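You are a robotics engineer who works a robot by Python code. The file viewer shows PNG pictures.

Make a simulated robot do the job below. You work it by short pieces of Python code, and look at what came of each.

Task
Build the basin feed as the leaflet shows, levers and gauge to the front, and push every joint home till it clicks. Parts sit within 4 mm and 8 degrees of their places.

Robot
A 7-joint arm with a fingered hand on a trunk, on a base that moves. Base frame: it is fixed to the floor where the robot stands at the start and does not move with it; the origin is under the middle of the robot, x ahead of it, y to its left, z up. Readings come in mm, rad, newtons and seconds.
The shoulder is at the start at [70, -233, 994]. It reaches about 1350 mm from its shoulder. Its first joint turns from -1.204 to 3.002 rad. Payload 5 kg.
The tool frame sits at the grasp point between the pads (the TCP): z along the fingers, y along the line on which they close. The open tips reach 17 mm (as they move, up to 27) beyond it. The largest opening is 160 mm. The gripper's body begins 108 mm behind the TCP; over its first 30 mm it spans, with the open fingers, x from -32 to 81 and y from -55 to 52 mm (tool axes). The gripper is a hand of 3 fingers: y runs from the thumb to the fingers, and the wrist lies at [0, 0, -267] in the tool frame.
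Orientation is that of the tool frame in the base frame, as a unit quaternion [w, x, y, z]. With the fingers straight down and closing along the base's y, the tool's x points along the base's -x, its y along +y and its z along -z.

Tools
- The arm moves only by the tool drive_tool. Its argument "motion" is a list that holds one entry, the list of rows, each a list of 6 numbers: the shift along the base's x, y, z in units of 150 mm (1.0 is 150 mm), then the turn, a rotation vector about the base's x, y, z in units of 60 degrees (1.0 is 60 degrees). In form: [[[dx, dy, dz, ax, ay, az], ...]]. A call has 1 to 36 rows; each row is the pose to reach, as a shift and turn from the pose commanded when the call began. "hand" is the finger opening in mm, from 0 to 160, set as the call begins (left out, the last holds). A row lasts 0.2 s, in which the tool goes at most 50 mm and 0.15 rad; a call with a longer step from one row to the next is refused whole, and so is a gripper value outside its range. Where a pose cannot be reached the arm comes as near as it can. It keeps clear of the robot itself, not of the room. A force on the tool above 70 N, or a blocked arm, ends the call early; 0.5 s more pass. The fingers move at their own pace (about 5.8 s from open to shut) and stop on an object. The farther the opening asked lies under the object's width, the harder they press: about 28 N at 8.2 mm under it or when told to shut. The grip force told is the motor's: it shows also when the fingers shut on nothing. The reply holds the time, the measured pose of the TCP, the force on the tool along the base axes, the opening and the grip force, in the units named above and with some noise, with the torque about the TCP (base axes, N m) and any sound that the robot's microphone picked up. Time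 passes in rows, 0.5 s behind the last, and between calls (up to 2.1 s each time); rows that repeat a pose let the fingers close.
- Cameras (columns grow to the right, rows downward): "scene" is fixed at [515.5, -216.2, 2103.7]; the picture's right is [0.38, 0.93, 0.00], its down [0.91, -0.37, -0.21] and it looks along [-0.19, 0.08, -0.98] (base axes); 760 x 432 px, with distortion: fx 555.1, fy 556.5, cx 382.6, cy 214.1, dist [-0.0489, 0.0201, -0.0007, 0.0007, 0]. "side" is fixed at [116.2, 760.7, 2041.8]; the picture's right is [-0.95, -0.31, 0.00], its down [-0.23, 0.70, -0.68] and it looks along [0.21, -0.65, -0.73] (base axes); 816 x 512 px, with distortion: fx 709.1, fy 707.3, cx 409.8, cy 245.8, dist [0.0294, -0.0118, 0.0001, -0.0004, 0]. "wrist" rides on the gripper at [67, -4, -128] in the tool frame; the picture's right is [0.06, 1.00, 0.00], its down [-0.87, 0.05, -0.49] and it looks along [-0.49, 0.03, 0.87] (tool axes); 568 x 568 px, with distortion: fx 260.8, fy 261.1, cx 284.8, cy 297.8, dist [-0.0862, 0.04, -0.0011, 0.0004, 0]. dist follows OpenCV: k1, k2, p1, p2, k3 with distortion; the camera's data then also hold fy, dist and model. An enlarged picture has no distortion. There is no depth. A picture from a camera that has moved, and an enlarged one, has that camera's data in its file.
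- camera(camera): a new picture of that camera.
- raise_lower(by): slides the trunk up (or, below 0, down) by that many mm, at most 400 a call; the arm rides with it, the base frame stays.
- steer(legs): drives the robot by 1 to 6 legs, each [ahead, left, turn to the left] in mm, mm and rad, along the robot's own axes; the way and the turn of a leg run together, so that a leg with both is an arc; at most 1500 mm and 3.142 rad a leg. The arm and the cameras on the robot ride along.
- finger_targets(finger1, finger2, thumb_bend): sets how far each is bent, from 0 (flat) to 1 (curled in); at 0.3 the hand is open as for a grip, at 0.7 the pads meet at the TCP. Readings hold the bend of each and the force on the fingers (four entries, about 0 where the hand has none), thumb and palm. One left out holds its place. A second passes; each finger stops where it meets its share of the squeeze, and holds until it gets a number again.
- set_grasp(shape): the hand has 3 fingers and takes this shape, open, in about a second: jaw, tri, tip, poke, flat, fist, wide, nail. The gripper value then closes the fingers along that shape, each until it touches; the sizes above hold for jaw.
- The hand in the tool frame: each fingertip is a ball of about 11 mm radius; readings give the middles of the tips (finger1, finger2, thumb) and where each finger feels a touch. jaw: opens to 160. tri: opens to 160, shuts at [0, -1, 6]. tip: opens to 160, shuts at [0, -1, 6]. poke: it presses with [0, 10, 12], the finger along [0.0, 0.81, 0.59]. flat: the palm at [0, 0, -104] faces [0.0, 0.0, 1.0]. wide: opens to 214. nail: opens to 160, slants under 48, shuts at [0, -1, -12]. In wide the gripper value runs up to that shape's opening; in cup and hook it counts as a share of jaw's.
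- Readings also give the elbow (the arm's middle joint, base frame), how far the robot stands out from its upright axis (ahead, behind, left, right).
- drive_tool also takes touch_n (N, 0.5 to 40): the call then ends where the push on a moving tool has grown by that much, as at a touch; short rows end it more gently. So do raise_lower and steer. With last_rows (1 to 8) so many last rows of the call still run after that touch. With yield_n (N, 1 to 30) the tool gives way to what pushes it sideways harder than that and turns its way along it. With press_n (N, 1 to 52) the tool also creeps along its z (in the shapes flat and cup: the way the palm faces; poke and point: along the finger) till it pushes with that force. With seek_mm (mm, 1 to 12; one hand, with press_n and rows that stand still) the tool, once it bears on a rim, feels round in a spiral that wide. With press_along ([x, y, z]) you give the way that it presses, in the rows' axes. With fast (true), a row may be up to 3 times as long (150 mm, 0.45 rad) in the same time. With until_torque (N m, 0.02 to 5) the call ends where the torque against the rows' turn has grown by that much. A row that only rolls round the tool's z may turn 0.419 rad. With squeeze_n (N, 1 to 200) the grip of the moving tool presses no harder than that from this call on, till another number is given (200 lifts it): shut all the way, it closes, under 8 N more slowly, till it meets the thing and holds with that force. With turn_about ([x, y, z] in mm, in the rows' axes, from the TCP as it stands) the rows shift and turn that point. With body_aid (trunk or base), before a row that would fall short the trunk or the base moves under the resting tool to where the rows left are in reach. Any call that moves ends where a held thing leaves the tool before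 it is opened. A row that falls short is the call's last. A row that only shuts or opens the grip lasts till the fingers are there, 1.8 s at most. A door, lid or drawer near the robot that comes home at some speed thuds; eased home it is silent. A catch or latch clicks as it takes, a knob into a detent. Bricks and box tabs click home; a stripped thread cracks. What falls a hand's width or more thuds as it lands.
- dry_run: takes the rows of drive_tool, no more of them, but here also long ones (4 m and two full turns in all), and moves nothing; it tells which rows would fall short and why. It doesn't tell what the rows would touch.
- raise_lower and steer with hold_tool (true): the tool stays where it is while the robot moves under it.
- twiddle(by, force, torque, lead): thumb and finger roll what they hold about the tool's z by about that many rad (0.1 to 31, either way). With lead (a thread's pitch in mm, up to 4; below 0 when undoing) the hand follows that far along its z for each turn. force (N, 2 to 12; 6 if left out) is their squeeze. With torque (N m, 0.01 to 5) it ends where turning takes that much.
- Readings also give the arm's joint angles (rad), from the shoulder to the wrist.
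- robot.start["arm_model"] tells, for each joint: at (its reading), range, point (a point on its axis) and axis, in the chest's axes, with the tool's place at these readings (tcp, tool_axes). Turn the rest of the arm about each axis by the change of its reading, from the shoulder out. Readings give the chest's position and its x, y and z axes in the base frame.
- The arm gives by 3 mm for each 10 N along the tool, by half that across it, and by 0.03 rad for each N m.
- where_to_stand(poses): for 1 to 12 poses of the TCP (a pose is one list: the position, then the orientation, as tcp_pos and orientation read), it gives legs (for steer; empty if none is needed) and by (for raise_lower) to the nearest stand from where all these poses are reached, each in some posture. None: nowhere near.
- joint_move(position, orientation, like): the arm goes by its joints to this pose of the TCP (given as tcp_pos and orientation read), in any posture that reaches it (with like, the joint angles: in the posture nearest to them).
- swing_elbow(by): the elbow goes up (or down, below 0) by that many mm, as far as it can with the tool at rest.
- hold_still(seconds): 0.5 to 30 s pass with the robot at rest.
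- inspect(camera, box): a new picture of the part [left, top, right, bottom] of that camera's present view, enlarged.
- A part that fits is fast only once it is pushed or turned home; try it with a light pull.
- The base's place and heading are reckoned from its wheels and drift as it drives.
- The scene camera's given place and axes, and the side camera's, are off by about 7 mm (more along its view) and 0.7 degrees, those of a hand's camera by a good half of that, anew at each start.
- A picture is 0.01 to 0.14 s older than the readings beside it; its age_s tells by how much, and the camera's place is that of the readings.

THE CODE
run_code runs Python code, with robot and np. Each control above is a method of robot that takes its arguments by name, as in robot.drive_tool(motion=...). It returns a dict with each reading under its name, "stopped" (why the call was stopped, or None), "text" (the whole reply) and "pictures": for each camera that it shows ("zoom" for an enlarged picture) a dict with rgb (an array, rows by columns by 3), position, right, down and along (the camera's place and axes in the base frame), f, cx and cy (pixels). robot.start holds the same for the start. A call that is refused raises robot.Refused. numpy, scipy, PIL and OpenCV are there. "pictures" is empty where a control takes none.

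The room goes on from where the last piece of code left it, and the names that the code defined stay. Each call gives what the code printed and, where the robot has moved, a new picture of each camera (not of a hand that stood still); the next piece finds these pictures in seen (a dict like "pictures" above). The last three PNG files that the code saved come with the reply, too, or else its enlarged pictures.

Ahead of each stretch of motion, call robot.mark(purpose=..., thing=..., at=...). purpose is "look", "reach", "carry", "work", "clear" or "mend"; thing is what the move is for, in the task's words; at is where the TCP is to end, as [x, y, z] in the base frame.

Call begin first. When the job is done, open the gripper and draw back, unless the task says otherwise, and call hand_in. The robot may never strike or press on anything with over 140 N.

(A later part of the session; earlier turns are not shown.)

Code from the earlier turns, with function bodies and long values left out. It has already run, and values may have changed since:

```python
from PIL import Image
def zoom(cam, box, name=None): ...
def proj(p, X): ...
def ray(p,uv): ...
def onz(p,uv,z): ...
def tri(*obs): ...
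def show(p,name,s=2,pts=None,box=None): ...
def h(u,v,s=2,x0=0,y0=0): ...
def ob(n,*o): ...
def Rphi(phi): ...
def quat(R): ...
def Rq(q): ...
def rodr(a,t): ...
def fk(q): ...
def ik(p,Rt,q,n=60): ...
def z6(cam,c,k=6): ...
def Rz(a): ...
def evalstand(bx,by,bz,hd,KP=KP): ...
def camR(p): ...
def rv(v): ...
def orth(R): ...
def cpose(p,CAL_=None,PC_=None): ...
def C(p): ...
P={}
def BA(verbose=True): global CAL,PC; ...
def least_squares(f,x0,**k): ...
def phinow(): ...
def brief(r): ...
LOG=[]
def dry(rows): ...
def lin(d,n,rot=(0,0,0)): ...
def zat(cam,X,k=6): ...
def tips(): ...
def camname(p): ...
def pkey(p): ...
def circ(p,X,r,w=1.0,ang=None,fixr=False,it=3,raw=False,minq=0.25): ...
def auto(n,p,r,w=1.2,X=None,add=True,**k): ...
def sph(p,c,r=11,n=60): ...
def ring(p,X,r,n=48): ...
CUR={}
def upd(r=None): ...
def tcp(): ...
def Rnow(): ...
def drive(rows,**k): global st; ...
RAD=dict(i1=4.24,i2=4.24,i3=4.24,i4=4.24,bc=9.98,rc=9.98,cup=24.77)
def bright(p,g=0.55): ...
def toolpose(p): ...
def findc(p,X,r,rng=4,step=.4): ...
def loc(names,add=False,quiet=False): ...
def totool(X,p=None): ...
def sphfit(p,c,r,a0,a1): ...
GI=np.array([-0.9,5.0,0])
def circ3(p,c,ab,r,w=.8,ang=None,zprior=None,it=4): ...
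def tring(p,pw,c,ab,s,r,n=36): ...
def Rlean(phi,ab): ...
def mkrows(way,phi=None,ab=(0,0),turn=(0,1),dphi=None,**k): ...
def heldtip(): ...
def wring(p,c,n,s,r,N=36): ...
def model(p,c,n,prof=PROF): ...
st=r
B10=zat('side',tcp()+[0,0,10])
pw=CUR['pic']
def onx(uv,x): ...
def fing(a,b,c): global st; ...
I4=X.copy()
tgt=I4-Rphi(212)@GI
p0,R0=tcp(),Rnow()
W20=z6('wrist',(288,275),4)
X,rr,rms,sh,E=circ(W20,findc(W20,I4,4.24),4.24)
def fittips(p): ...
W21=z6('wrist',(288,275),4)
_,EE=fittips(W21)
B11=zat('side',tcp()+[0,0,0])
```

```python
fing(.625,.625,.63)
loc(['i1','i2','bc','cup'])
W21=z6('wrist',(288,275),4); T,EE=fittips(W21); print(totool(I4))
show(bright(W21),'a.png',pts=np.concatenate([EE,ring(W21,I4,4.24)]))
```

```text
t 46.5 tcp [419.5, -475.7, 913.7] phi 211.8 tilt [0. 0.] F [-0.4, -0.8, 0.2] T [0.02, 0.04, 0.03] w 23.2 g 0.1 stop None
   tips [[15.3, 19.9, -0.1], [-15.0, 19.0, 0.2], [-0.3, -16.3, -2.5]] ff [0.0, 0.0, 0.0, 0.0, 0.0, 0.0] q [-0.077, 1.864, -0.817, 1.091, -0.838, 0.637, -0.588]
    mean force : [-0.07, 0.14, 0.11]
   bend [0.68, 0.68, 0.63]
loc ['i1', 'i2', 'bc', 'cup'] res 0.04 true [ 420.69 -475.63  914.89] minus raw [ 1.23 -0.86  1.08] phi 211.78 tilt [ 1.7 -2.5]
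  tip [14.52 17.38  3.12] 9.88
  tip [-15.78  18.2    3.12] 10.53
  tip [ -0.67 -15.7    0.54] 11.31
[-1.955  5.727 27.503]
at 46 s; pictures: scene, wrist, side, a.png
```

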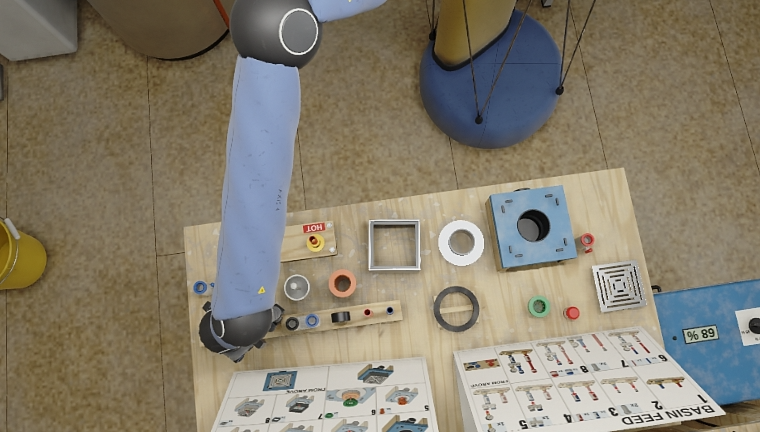

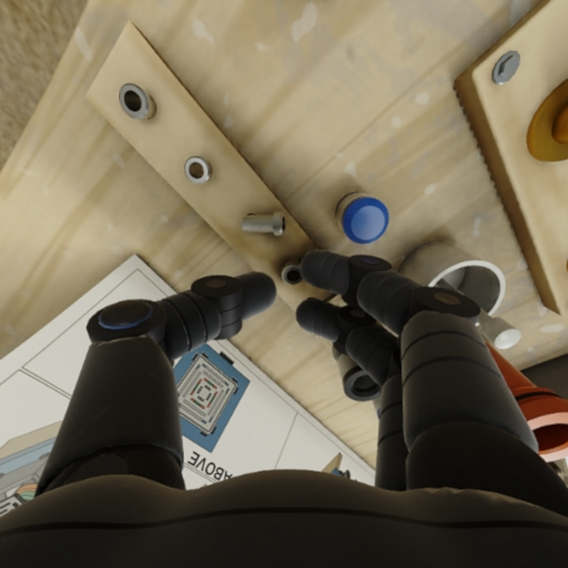

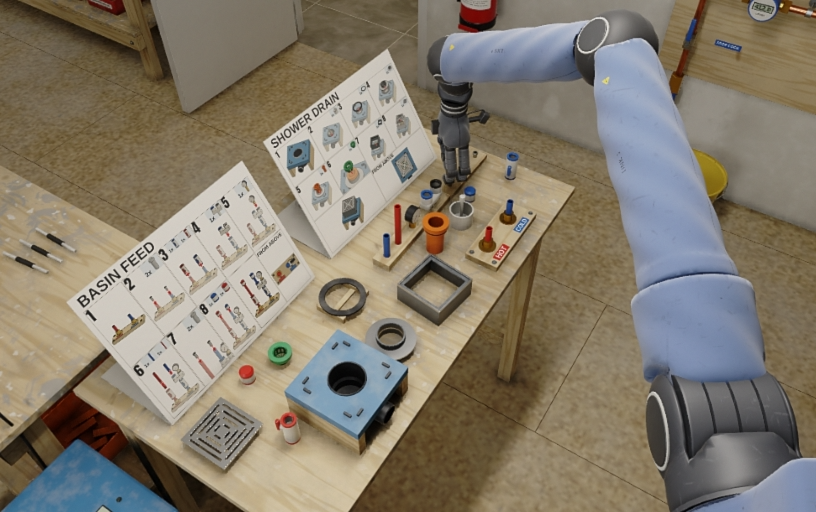

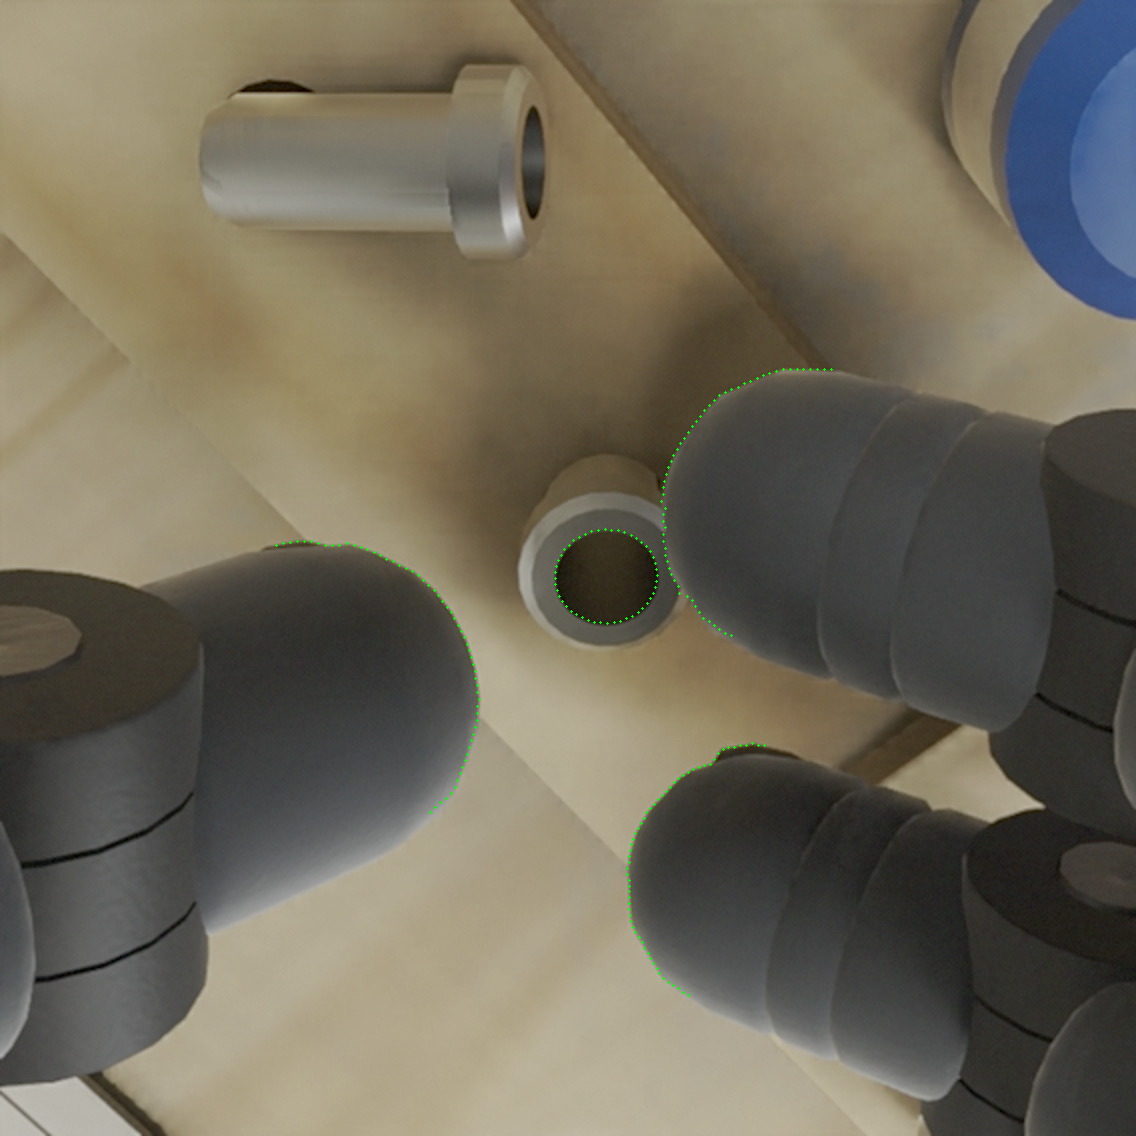

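```python
GI=np.array([-0.7,4.3,0])
tgt=I4-Rphi(212)@GI; tgt[2]=894
drive(mkrows([tgt+[0,0,10],tgt],phi=212,step=6,acc=4,rad=6,turn=(0,.6)),touch_n=3)
fing(.641,.641,None)
loc(['i1','i2','bc','cup'])
W21=z6('wrist',(288,285),4); T,EE=fittips(W21); print(totool(I4))
show(bright(W21),'a.png',pts=np.concatenate([EE,ring(W21,I4,4.24)]))
B11=zat('side',tcp()+[0,0,0]); show(bright(B11,.7),'c.png',pts=np.concatenate([ring(B11,P['mb'],14.3),ring(B11,P['mk'],14.3),ring(B11,P['bc'],10)]))
```

```text
t 48.3 tcp [419.1, -474.4, 895.3] phi 211.8 tilt [ 3. -3.] F [-1.7, -0.5, 4.3] T [-0.11, 0.05, -0.01] w 38.4 g 1.9 stop stopped in row 5: the force on the tool changed by as much as was asked; the commanded pose now lies on the row's line, as far along as the tool got
   tips [[15.1, 24.2, 6.4], [-14.4, 24.6, 5.5], [-0.1, -25.9, 5.1]] ff [0.0, 0.1, 0.0, 0.0, 3.1, 0.0] q [-0.093, 1.841, -0.805, 1.084, -0.827, 0.618, -0.585]
    touch : [None, None, [5.4, -28.3, 18.8]]
    joints allow a turn about the tool's z of : [3.84, -3.665]
    stopped in row 5 : the force on the tool changed by as much as was asked; the commanded pose now lies on the row's line, as far along as the tool got
   cam-tcp [ 420.09 -473.57  894.42] phi 211.82 tilt [ 2.5 -3. ]
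t 49.5 tcp [418.3, -473.7, 893.8] phi 211.8 tilt [ 1. -2.] F [0.5, 0.5, 1.8] T [0.03, 0.05, 0.01] w 37.5 g 0.5 stop None
   tips [[14.6, 24.1, 7.4], [-15.1, 22.8, 5.8], [-0.1, -25.9, 5.1]] ff [1.3, 0.0, 0.1, 0.0, 0.1, 0.1] q [-0.098, 1.84, -0.799, 1.08, -0.831, 0.623, -0.586]
    mean force : [-0.57, 0.43, 2.21]
    touch : [[11.6, 22.1, 18.8], None, None]
   bend [0.63, 0.64, 0.62]
loc ['i1', 'i2', 'bc', 'cup'] res 0.03 true [ 420.81 -473.89  895.46] minus raw [ 0.77 -0.2   0.32] phi 211.76 tilt [ 2.1 -1.9]
  tip [13.93 23.34 10.35] 10.33
  tip [-15.67  21.92   8.88] 10.18
  tip [ -0.94 -26.29   7.77] 11.58
[-0.927  4.25   8.081]
at 50 s; pictures: scene, wrist, side, a.png, c.png
```

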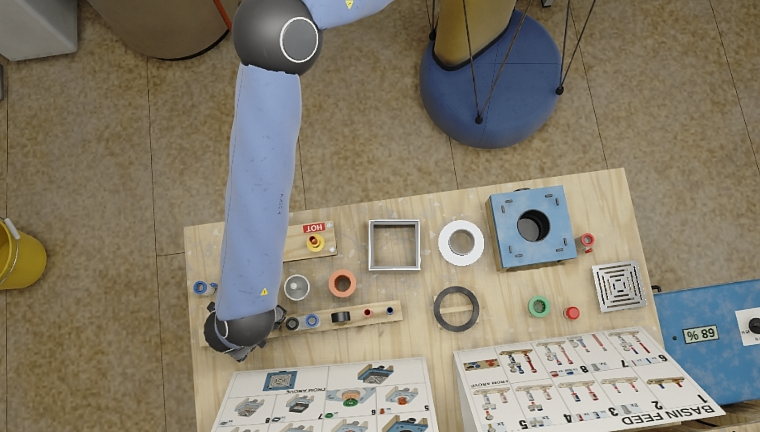

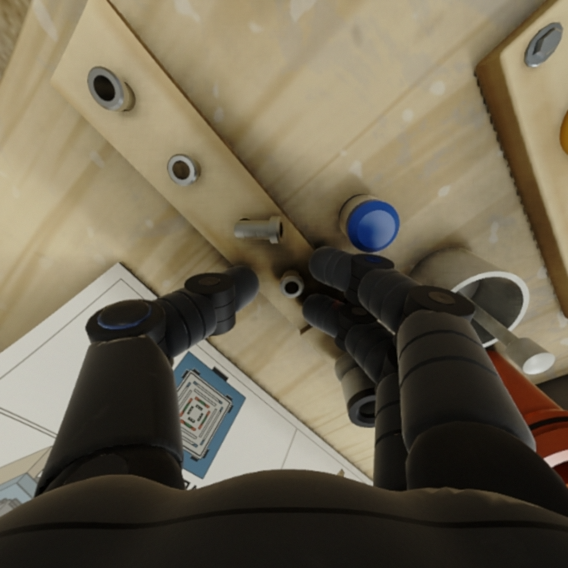

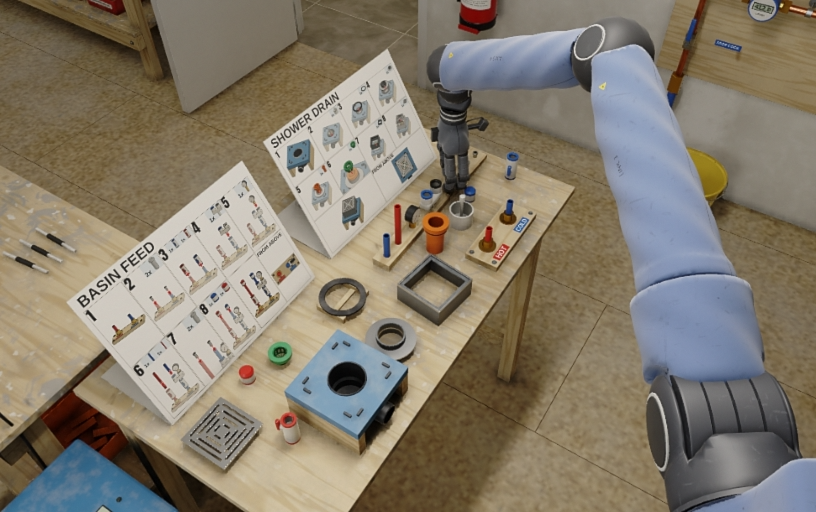

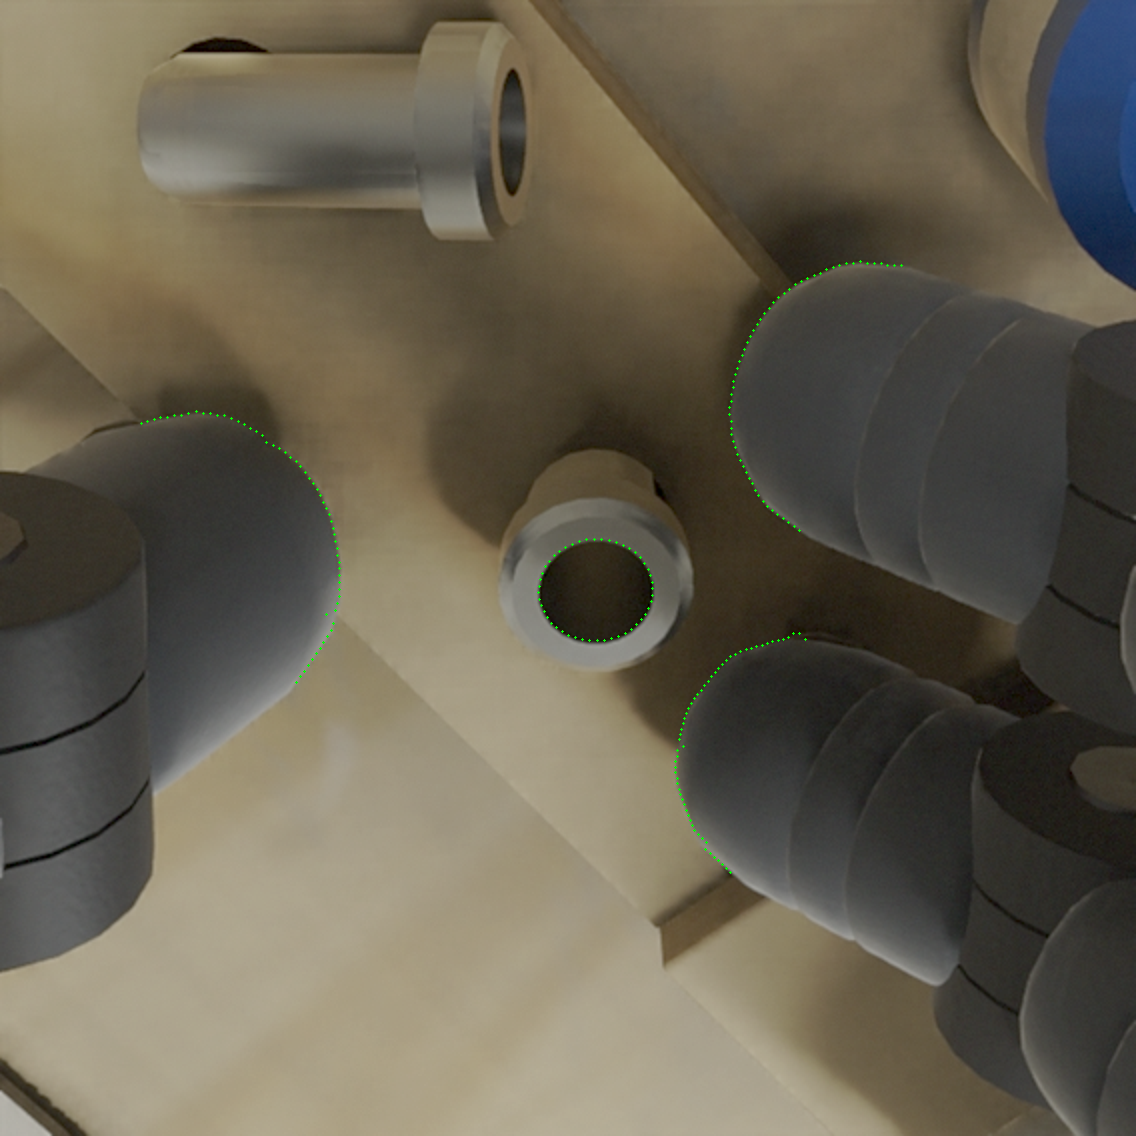

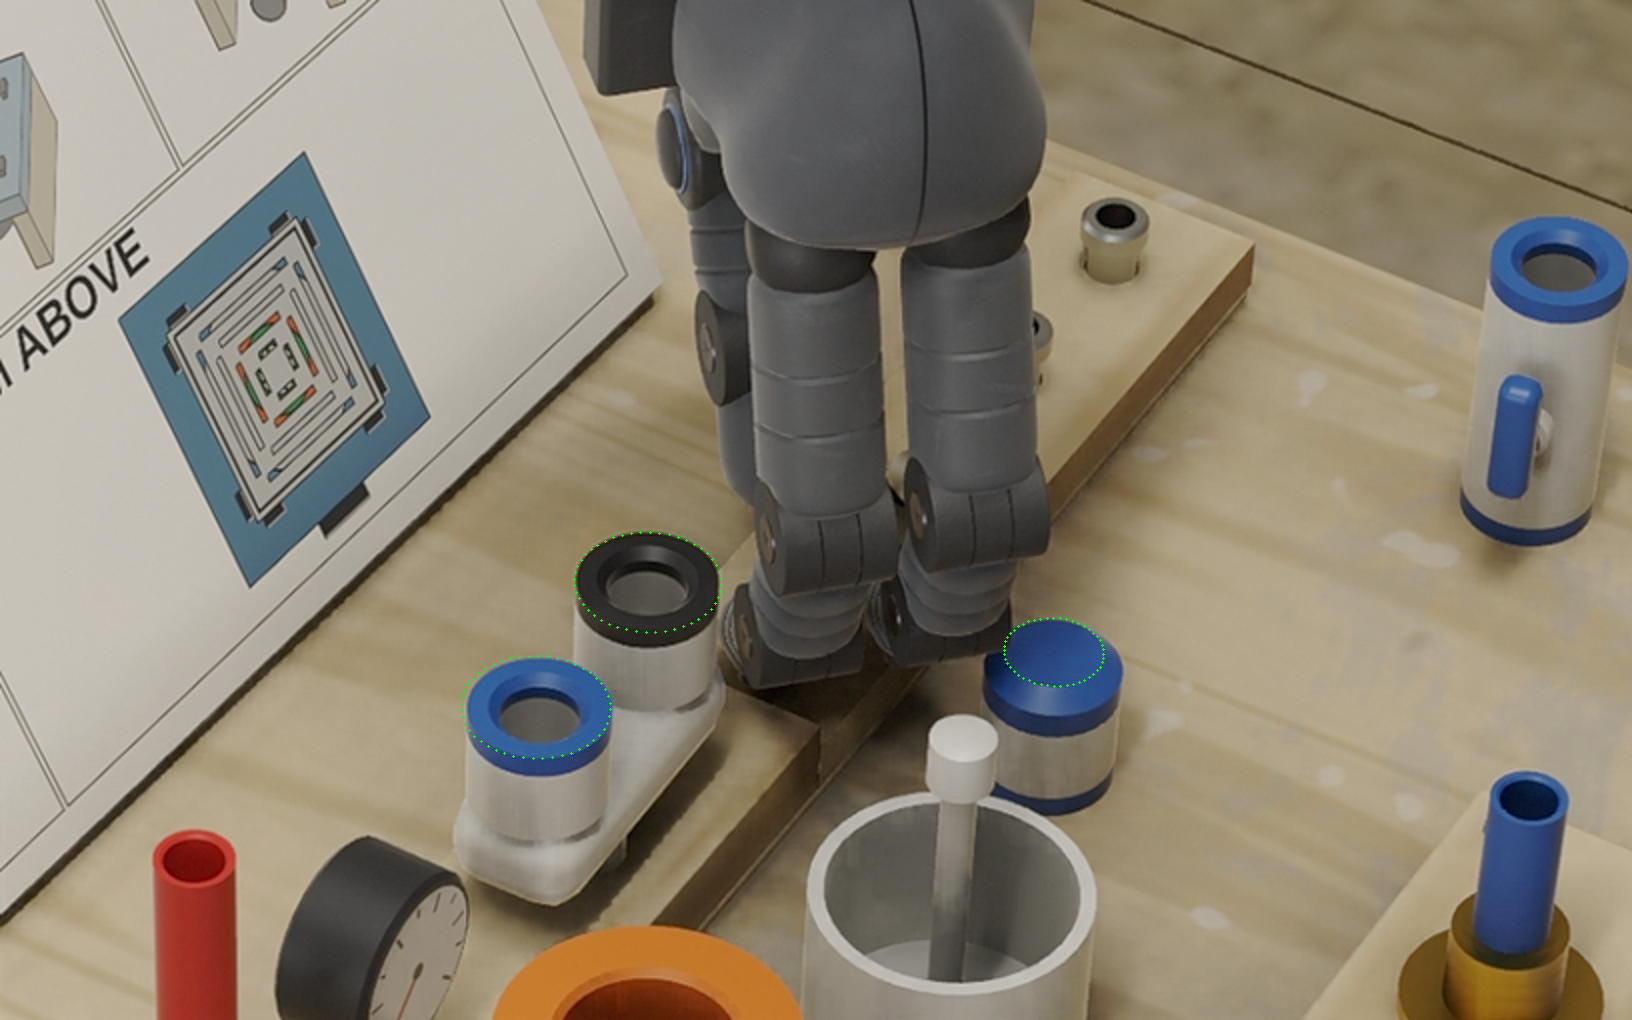

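```python
drive(lin(Rnow()@[-.1,-.2,0],1),squeeze_n=12)
fing(.68,.68,.68)
loc(['i1','i2','bc','cup'])
W21=z6('wrist',(288,285),5); T,EE=fittips(W21); print(totool(I4))
show(bright(W21),'a.png',pts=np.concatenate([EE,ring(W21,I4,4.24)]))
```

```text
t 50.2 tcp [418.3, -473.7, 893.7] phi 211.8 tilt [ 1. -2.] F [-1.0, 0.6, 1.6] T [0.02, 0.03, 0.01] w 36.5 g 0.6 stop None
   tips [[14.9, 22.9, 6.3], [-15.1, 22.8, 5.8], [-0.1, -25.9, 5.1]] ff [1.2, 0.0, 0.0, 0.1, 0.0, 0.1] q [-0.096, 1.84, -0.801, 1.08, -0.831, 0.623, -0.586]
    touch : [[12.4, 21.0, 20.1], None, None]
    joints allow a turn about the tool's z of : [3.84, -3.665]
   cam-tcp [ 419.97 -473.71  895.05] phi 211.88 tilt [ 2.  -1.5]
t 51.5 tcp [420.0, -475.0, 896.1] phi 211.8 tilt [0. 0.] F [-0.1, 0.0, 3.0] T [0.01, 0.06, -0.05] w 23.2 g 1.5 stop None
   tips [[15.0, 18.9, 6.8], [-14.5, 12.7, 6.6], [-0.1, -16.2, 5.1]] ff [3.0, 0.0, 0.0, 0.0, 0.1, 0.0] q [-0.099, 1.84, -0.798, 1.079, -0.833, 0.625, -0.588]
    mean force : [-0.6, 0.58, 2.77]
    touch : [[14.0, 16.5, 20.6], None, None]
   bend [0.65, 0.69, 0.68]
loc ['i1', 'i2', 'bc', 'cup'] res 0.02 true [ 420.89 -473.86  896.01] minus raw [ 0.11 -0.22  1.2 ] phi 211.74 tilt [-0.9 -2.1]
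  tip [14.47 18.3   9.75] 10.19
  tip [-15.81  13.31   8.98] 10.12
  tip [ -0.4  -15.54   8.16] 10.91
[-0.87   4.258  8.635]
at 52 s; pictures: scene, wrist, side, a.png
```

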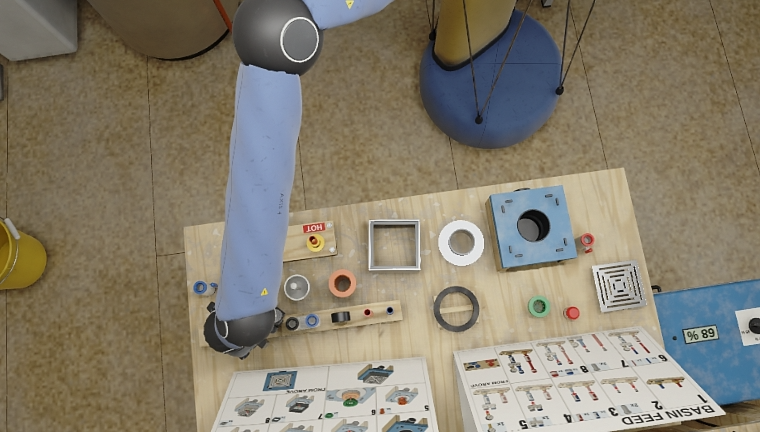

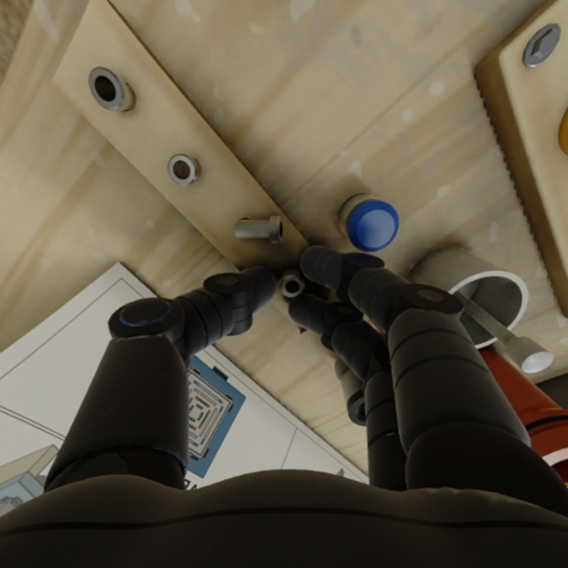

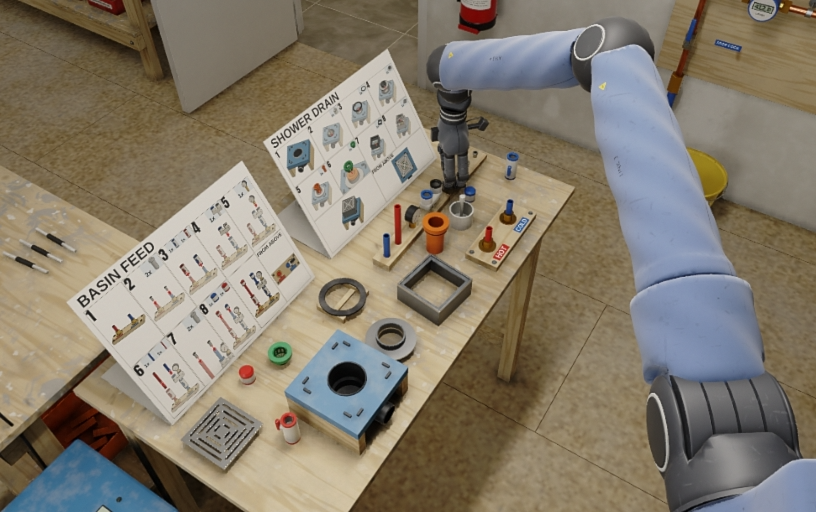

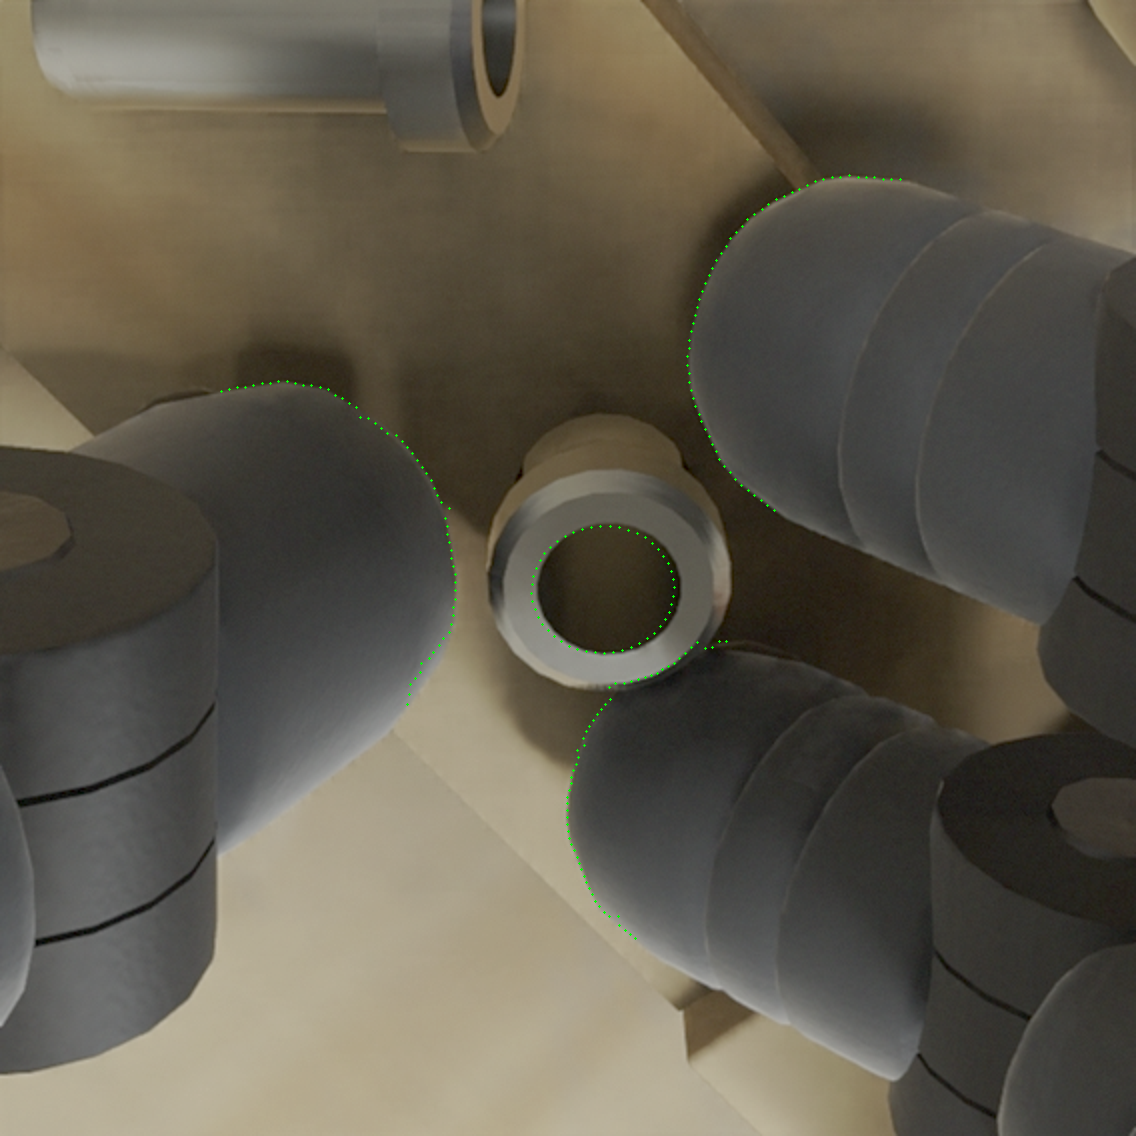

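```python
drive([np.r_[np.array([0,0,z])/150,0,0,0] for z in (2.2,2.4,2.0,0.5,-0.6)],squeeze_n=20)
loc(['i1','i2','bc','cup'])
W21=z6('wrist',(288,285),5); T,EE=fittips(W21); print(totool(I4))
show(bright(W21),'a.png',pts=np.concatenate([EE,ring(W21,I4,4.24)]))
```

```text
t 53.0 tcp [420.5, -475.4, 895.8] phi 211.8 tilt [ 1. -2.] F [-1.2, 0.7, 2.1] T [0.03, 0.06, -0.01] w 22.1 g 1.3 stop None
   tips [[15.6, 18.2, 7.2], [-15.4, 14.3, 6.9], [-0.1, -16.2, 5.1]] ff [2.8, 0.0, 0.0, 0.0, 0.1, 0.0] q [-0.101, 1.84, -0.796, 1.077, -0.833, 0.623, -0.588]
    touch : [[12.5, 16.5, 19.0], None, None]
    joints allow a turn about the tool's z of : [3.84, -3.665]
   cam-tcp [ 421.21 -474.03  894.6 ] phi 211.73 tilt [-0.9 -1.3]
loc ['i1', 'i2', 'bc', 'cup'] res 0.02 true [ 421.39 -474.26  895.77] minus raw [ 0.18 -0.24  1.17] phi 211.73 tilt [-0.6 -2.9]
  tip [14.29 17.1   9.92] 10.23
  tip [-16.11  13.57   9.81] 10.03
  tip [ -0.49 -15.62   8.11] 10.99
[-0.653  4.873  8.39 ]
at 53 s; pictures: scene, wrist, side, a.png
```

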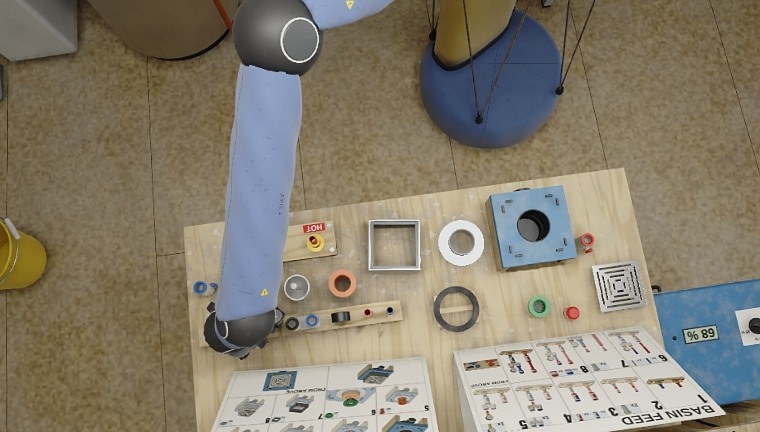

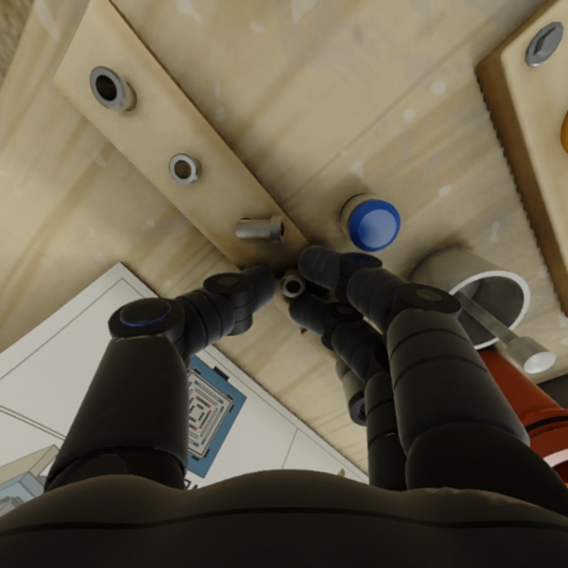

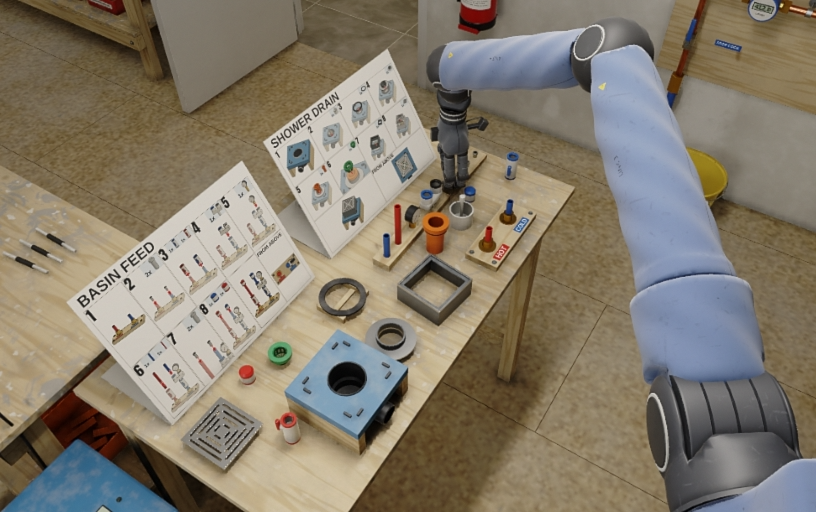

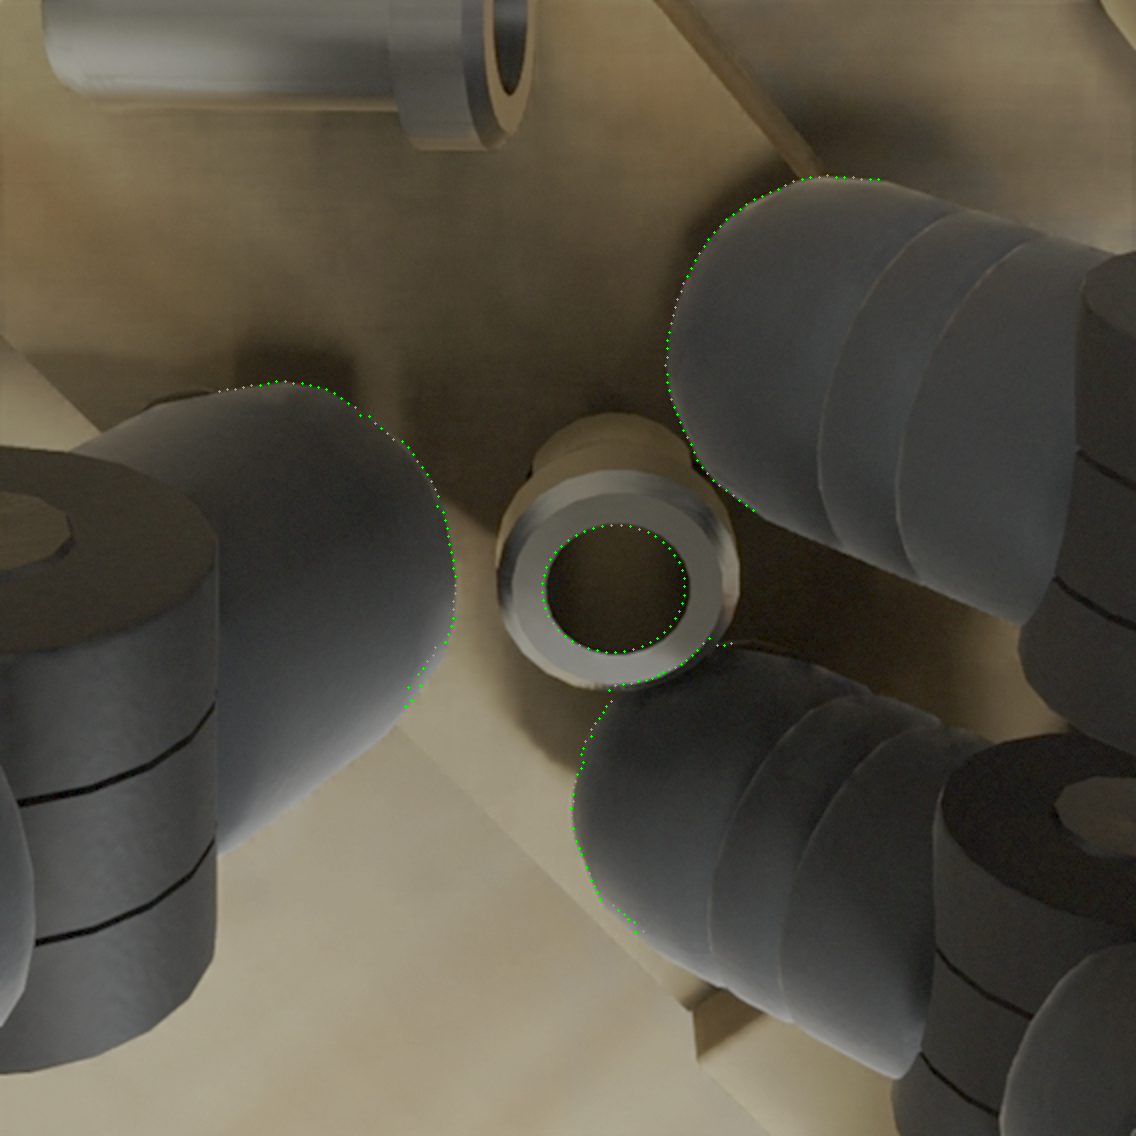

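```python
fing(.70,.694,.695)
loc(['i1','i2','bc','cup'])
W21=z6('wrist',(288,285),5); T,EE=fittips(W21); print(totool(I4))
show(bright(W21),'a.png',pts=np.concatenate([EE,ring(W21,I4,4.24)]))
```

```text
t 54.4 tcp [421.7, -475.8, 896.4] phi 211.8 tilt [ 4. -5.] F [0.2, -2.6, 3.3] T [-0.1, -0.05, 0.01] w 13.3 g 3.1 stop None
   tips [[15.3, 9.8, 4.7], [-15.6, 13.5, 5.8], [0.1, -13.2, 5.9]] ff [0.6, 1.0, 0.0, 0.0, 4.5, 0.0] q [-0.098, 1.84, -0.798, 1.079, -0.829, 0.62, -0.586]
    mean force : [-0.58, 0.45, 3.71]
    touch : [[6.1, 8.6, 5.9], [-7.2, 8.8, 6.9], [0.0, -14.0, 18.2]]
   bend [0.7, 0.69, 0.7]
loc ['i1', 'i2', 'bc', 'cup'] res 0.02 true [ 421.8  -474.95  896.18] minus raw [ 1.09 -0.8   1.46] phi 211.74 tilt [ 3.9 -5.2]
  tip [14.31  8.84  7.47] 10.18
  tip [-15.47  12.75   9.23] 10.12
  tip [ -0.63 -12.98   8.7 ] 11.33
[-0.642  5.709  8.773]
at 54 s; pictures: scene, wrist, side, a.png
```

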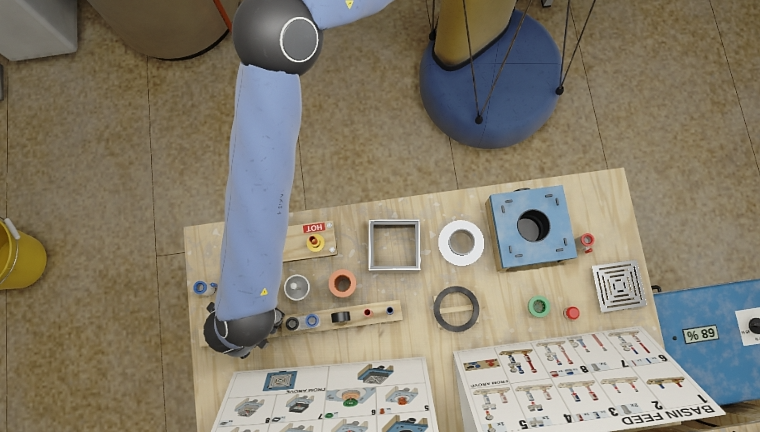

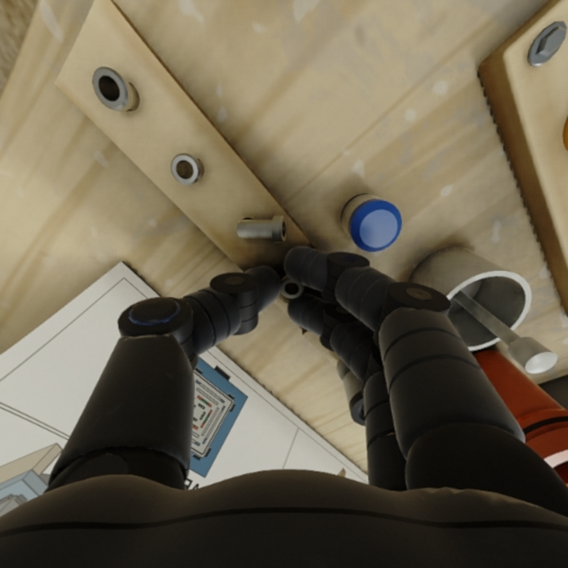

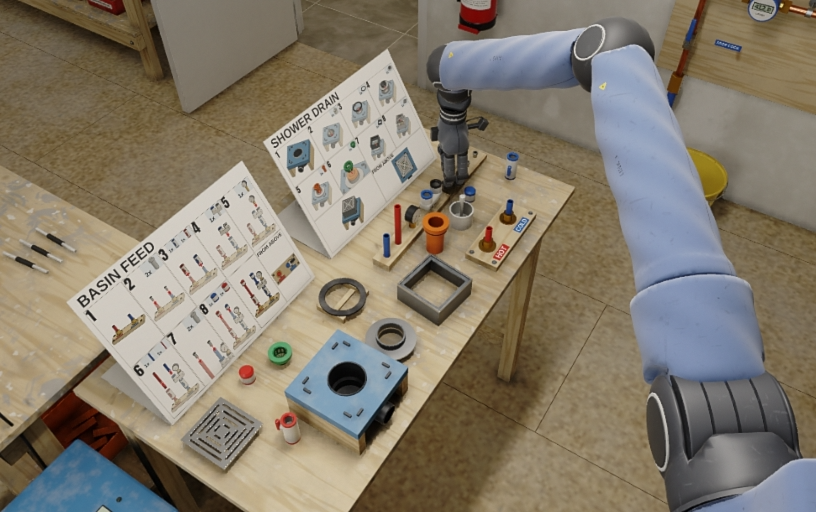

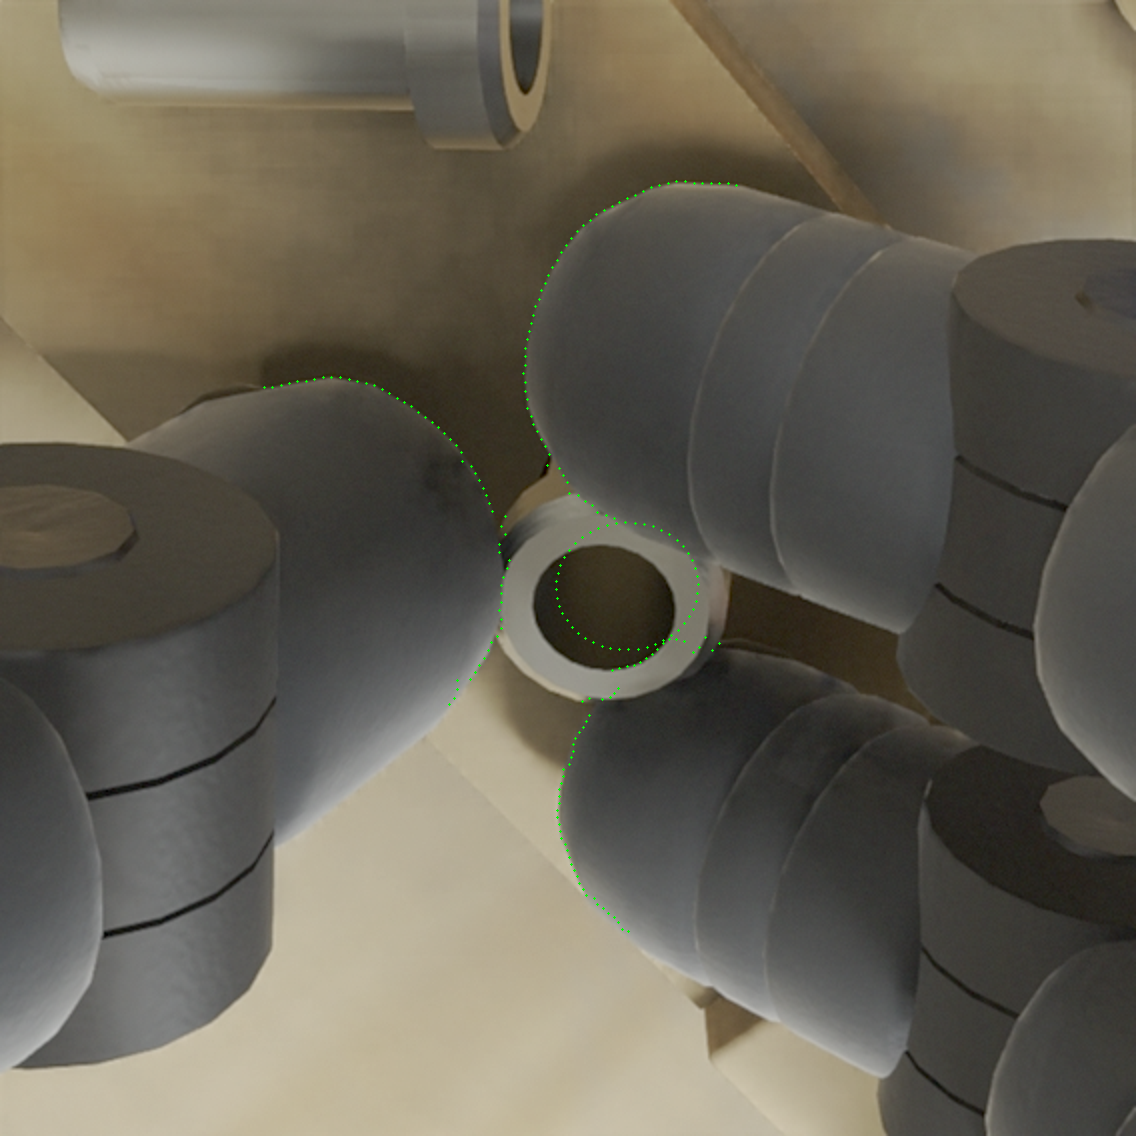

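```python
robot.mark(purpose='mend',thing='insert for the cold stub',at=[421,-474,876])
drive([np.r_[np.array([0,0,z])/150,0,0,a/60] for z,a in ((1.5,0),(2,-1),(2,-2.5),(2,-4.2))],hand=20)
print(st['shape'])
loc(['i1','i2','bc','cup'])
W21=z6('wrist',(288,290),4); T,EE=fittips(W21); print(totool(I4))
show(bright(W21),'a.png',pts=np.concatenate([EE,ring(W21,I4,4.24)]))
```

```text
t 55.7 tcp [421.3, -474.9, 895.2] phi 207.9 tilt [-2.  1.] F [-0.7, 0.5, 0.5] T [-0.02, 0.01, 0.03] w 81.5 g 0.0 stop None
   tips [[15.1, 21.6, -11.2], [-14.3, 22.8, -11.7], [-0.1, -65.3, 4.7]] ff [0.0, 0.1, 0.0, 0.0, 0.0, 0.0] q [-0.093, 1.833, -0.785, 1.07, -0.857, 0.618, -0.538]
    joints allow a turn about the tool's z of : [3.84, -3.665]
   cam-tcp [ 420.12 -473.69  895.66] phi 207.93 tilt [-2.9  0.8]
nail
loc ['i1', 'i2', 'bc', 'cup'] res 0.04 true [ 421.94 -474.02  896.29] minus raw [ 1.75 -0.35  0.54] phi 207.86 tilt [-2.4 -0.3]
  tip [13.59 18.04 -8.1 ] 8.65
  tip [-13.91  19.98  -7.56] 8.06
  tip [ -0.99 -65.32   7.3 ] 6.2
[0.269 4.922 8.92 ]
at 59 s; pictures: scene, wrist, side, a.png
```

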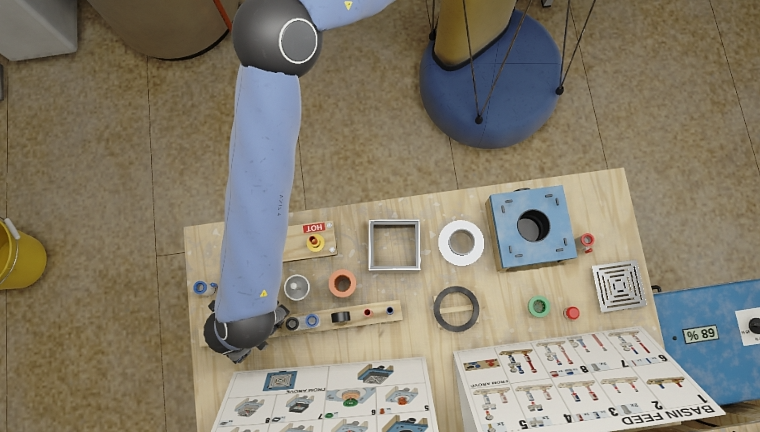

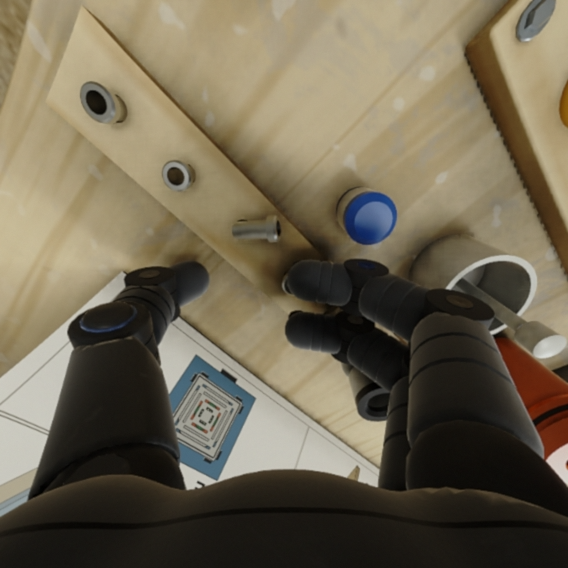

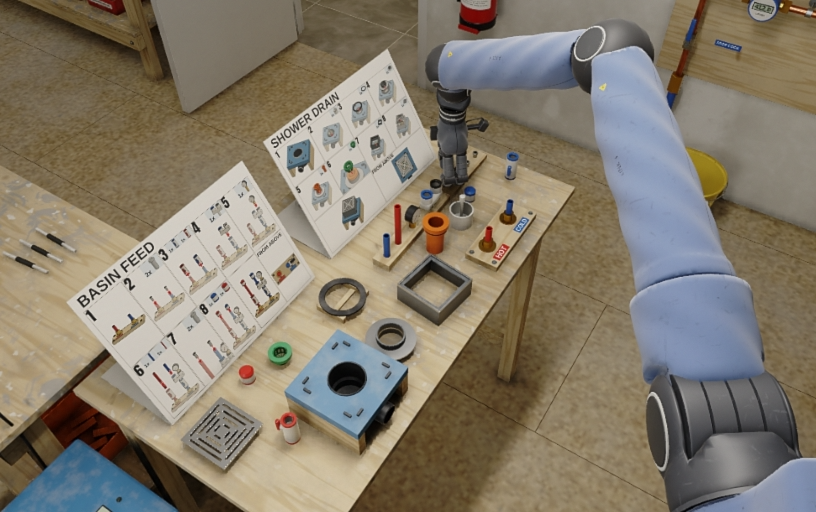

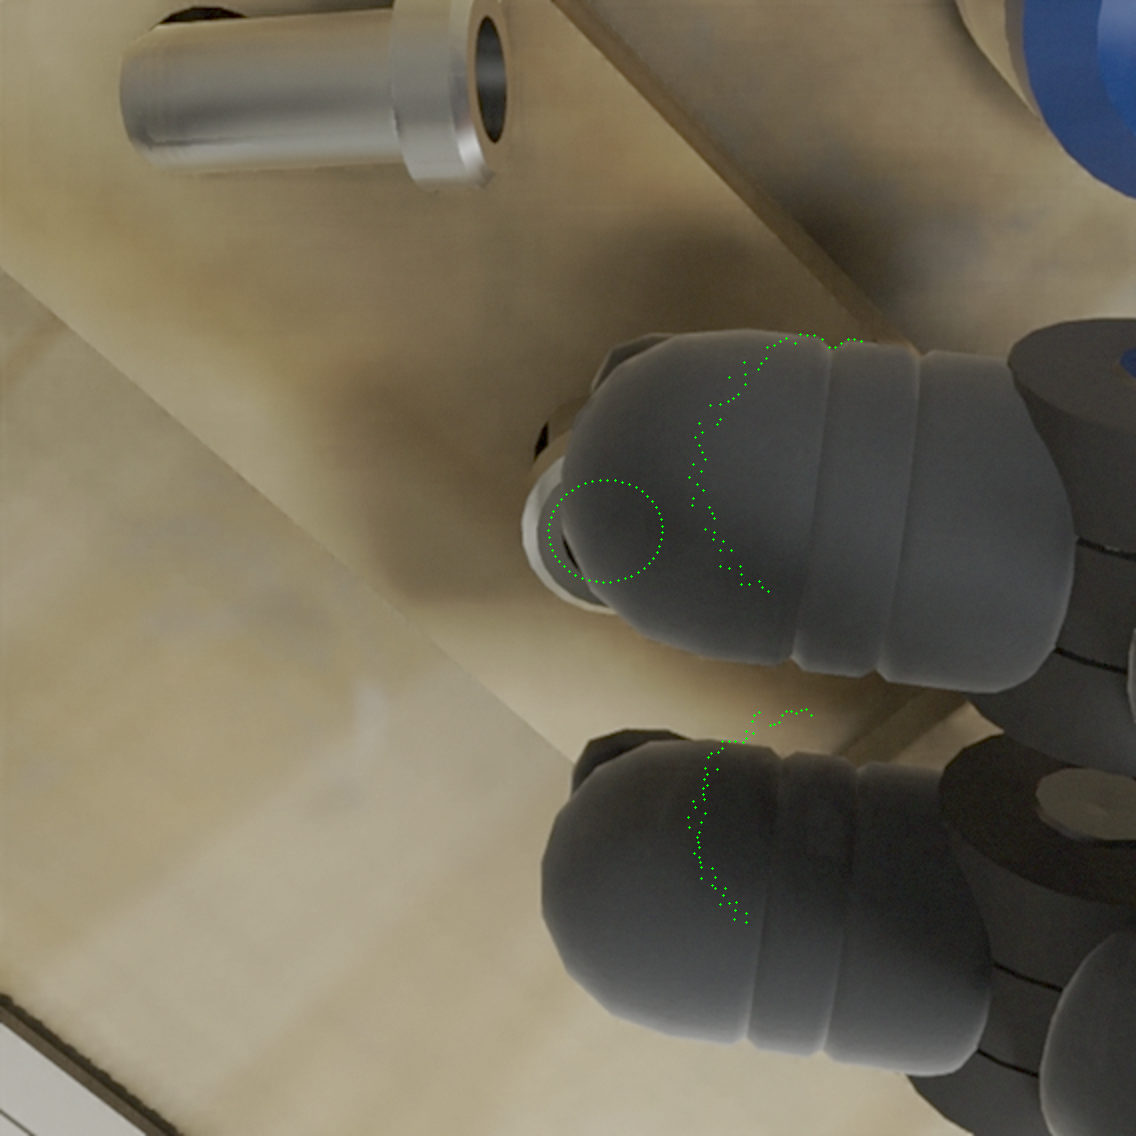

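```python
print(robot.dry_run(motion=[[[0,0,0,0,0,0]]])['text'], st['tcp_pos'])
B11=zat('side',tcp()+[0,0,0]); show(bright(B11,.7),'c.png',pts=np.concatenate([ring(B11,P['mb'],14.3),ring(B11,P['mk'],14.3),ring(B11,P['bc'],10)]))
show(bright(z6('wrist',(284,284),1.5)),'a.png')
```

```text
every row is in reach
fingertips at the last pose, as now bent (base frame): [[402.0, -471.0, 912.0], [428.0, -456.0, 912.0], [447.0, -524.0, 888.0]] [421.3, -474.9, 895.2]
at 62 s; pictures: scene, wrist, side, c.png, a.png
```

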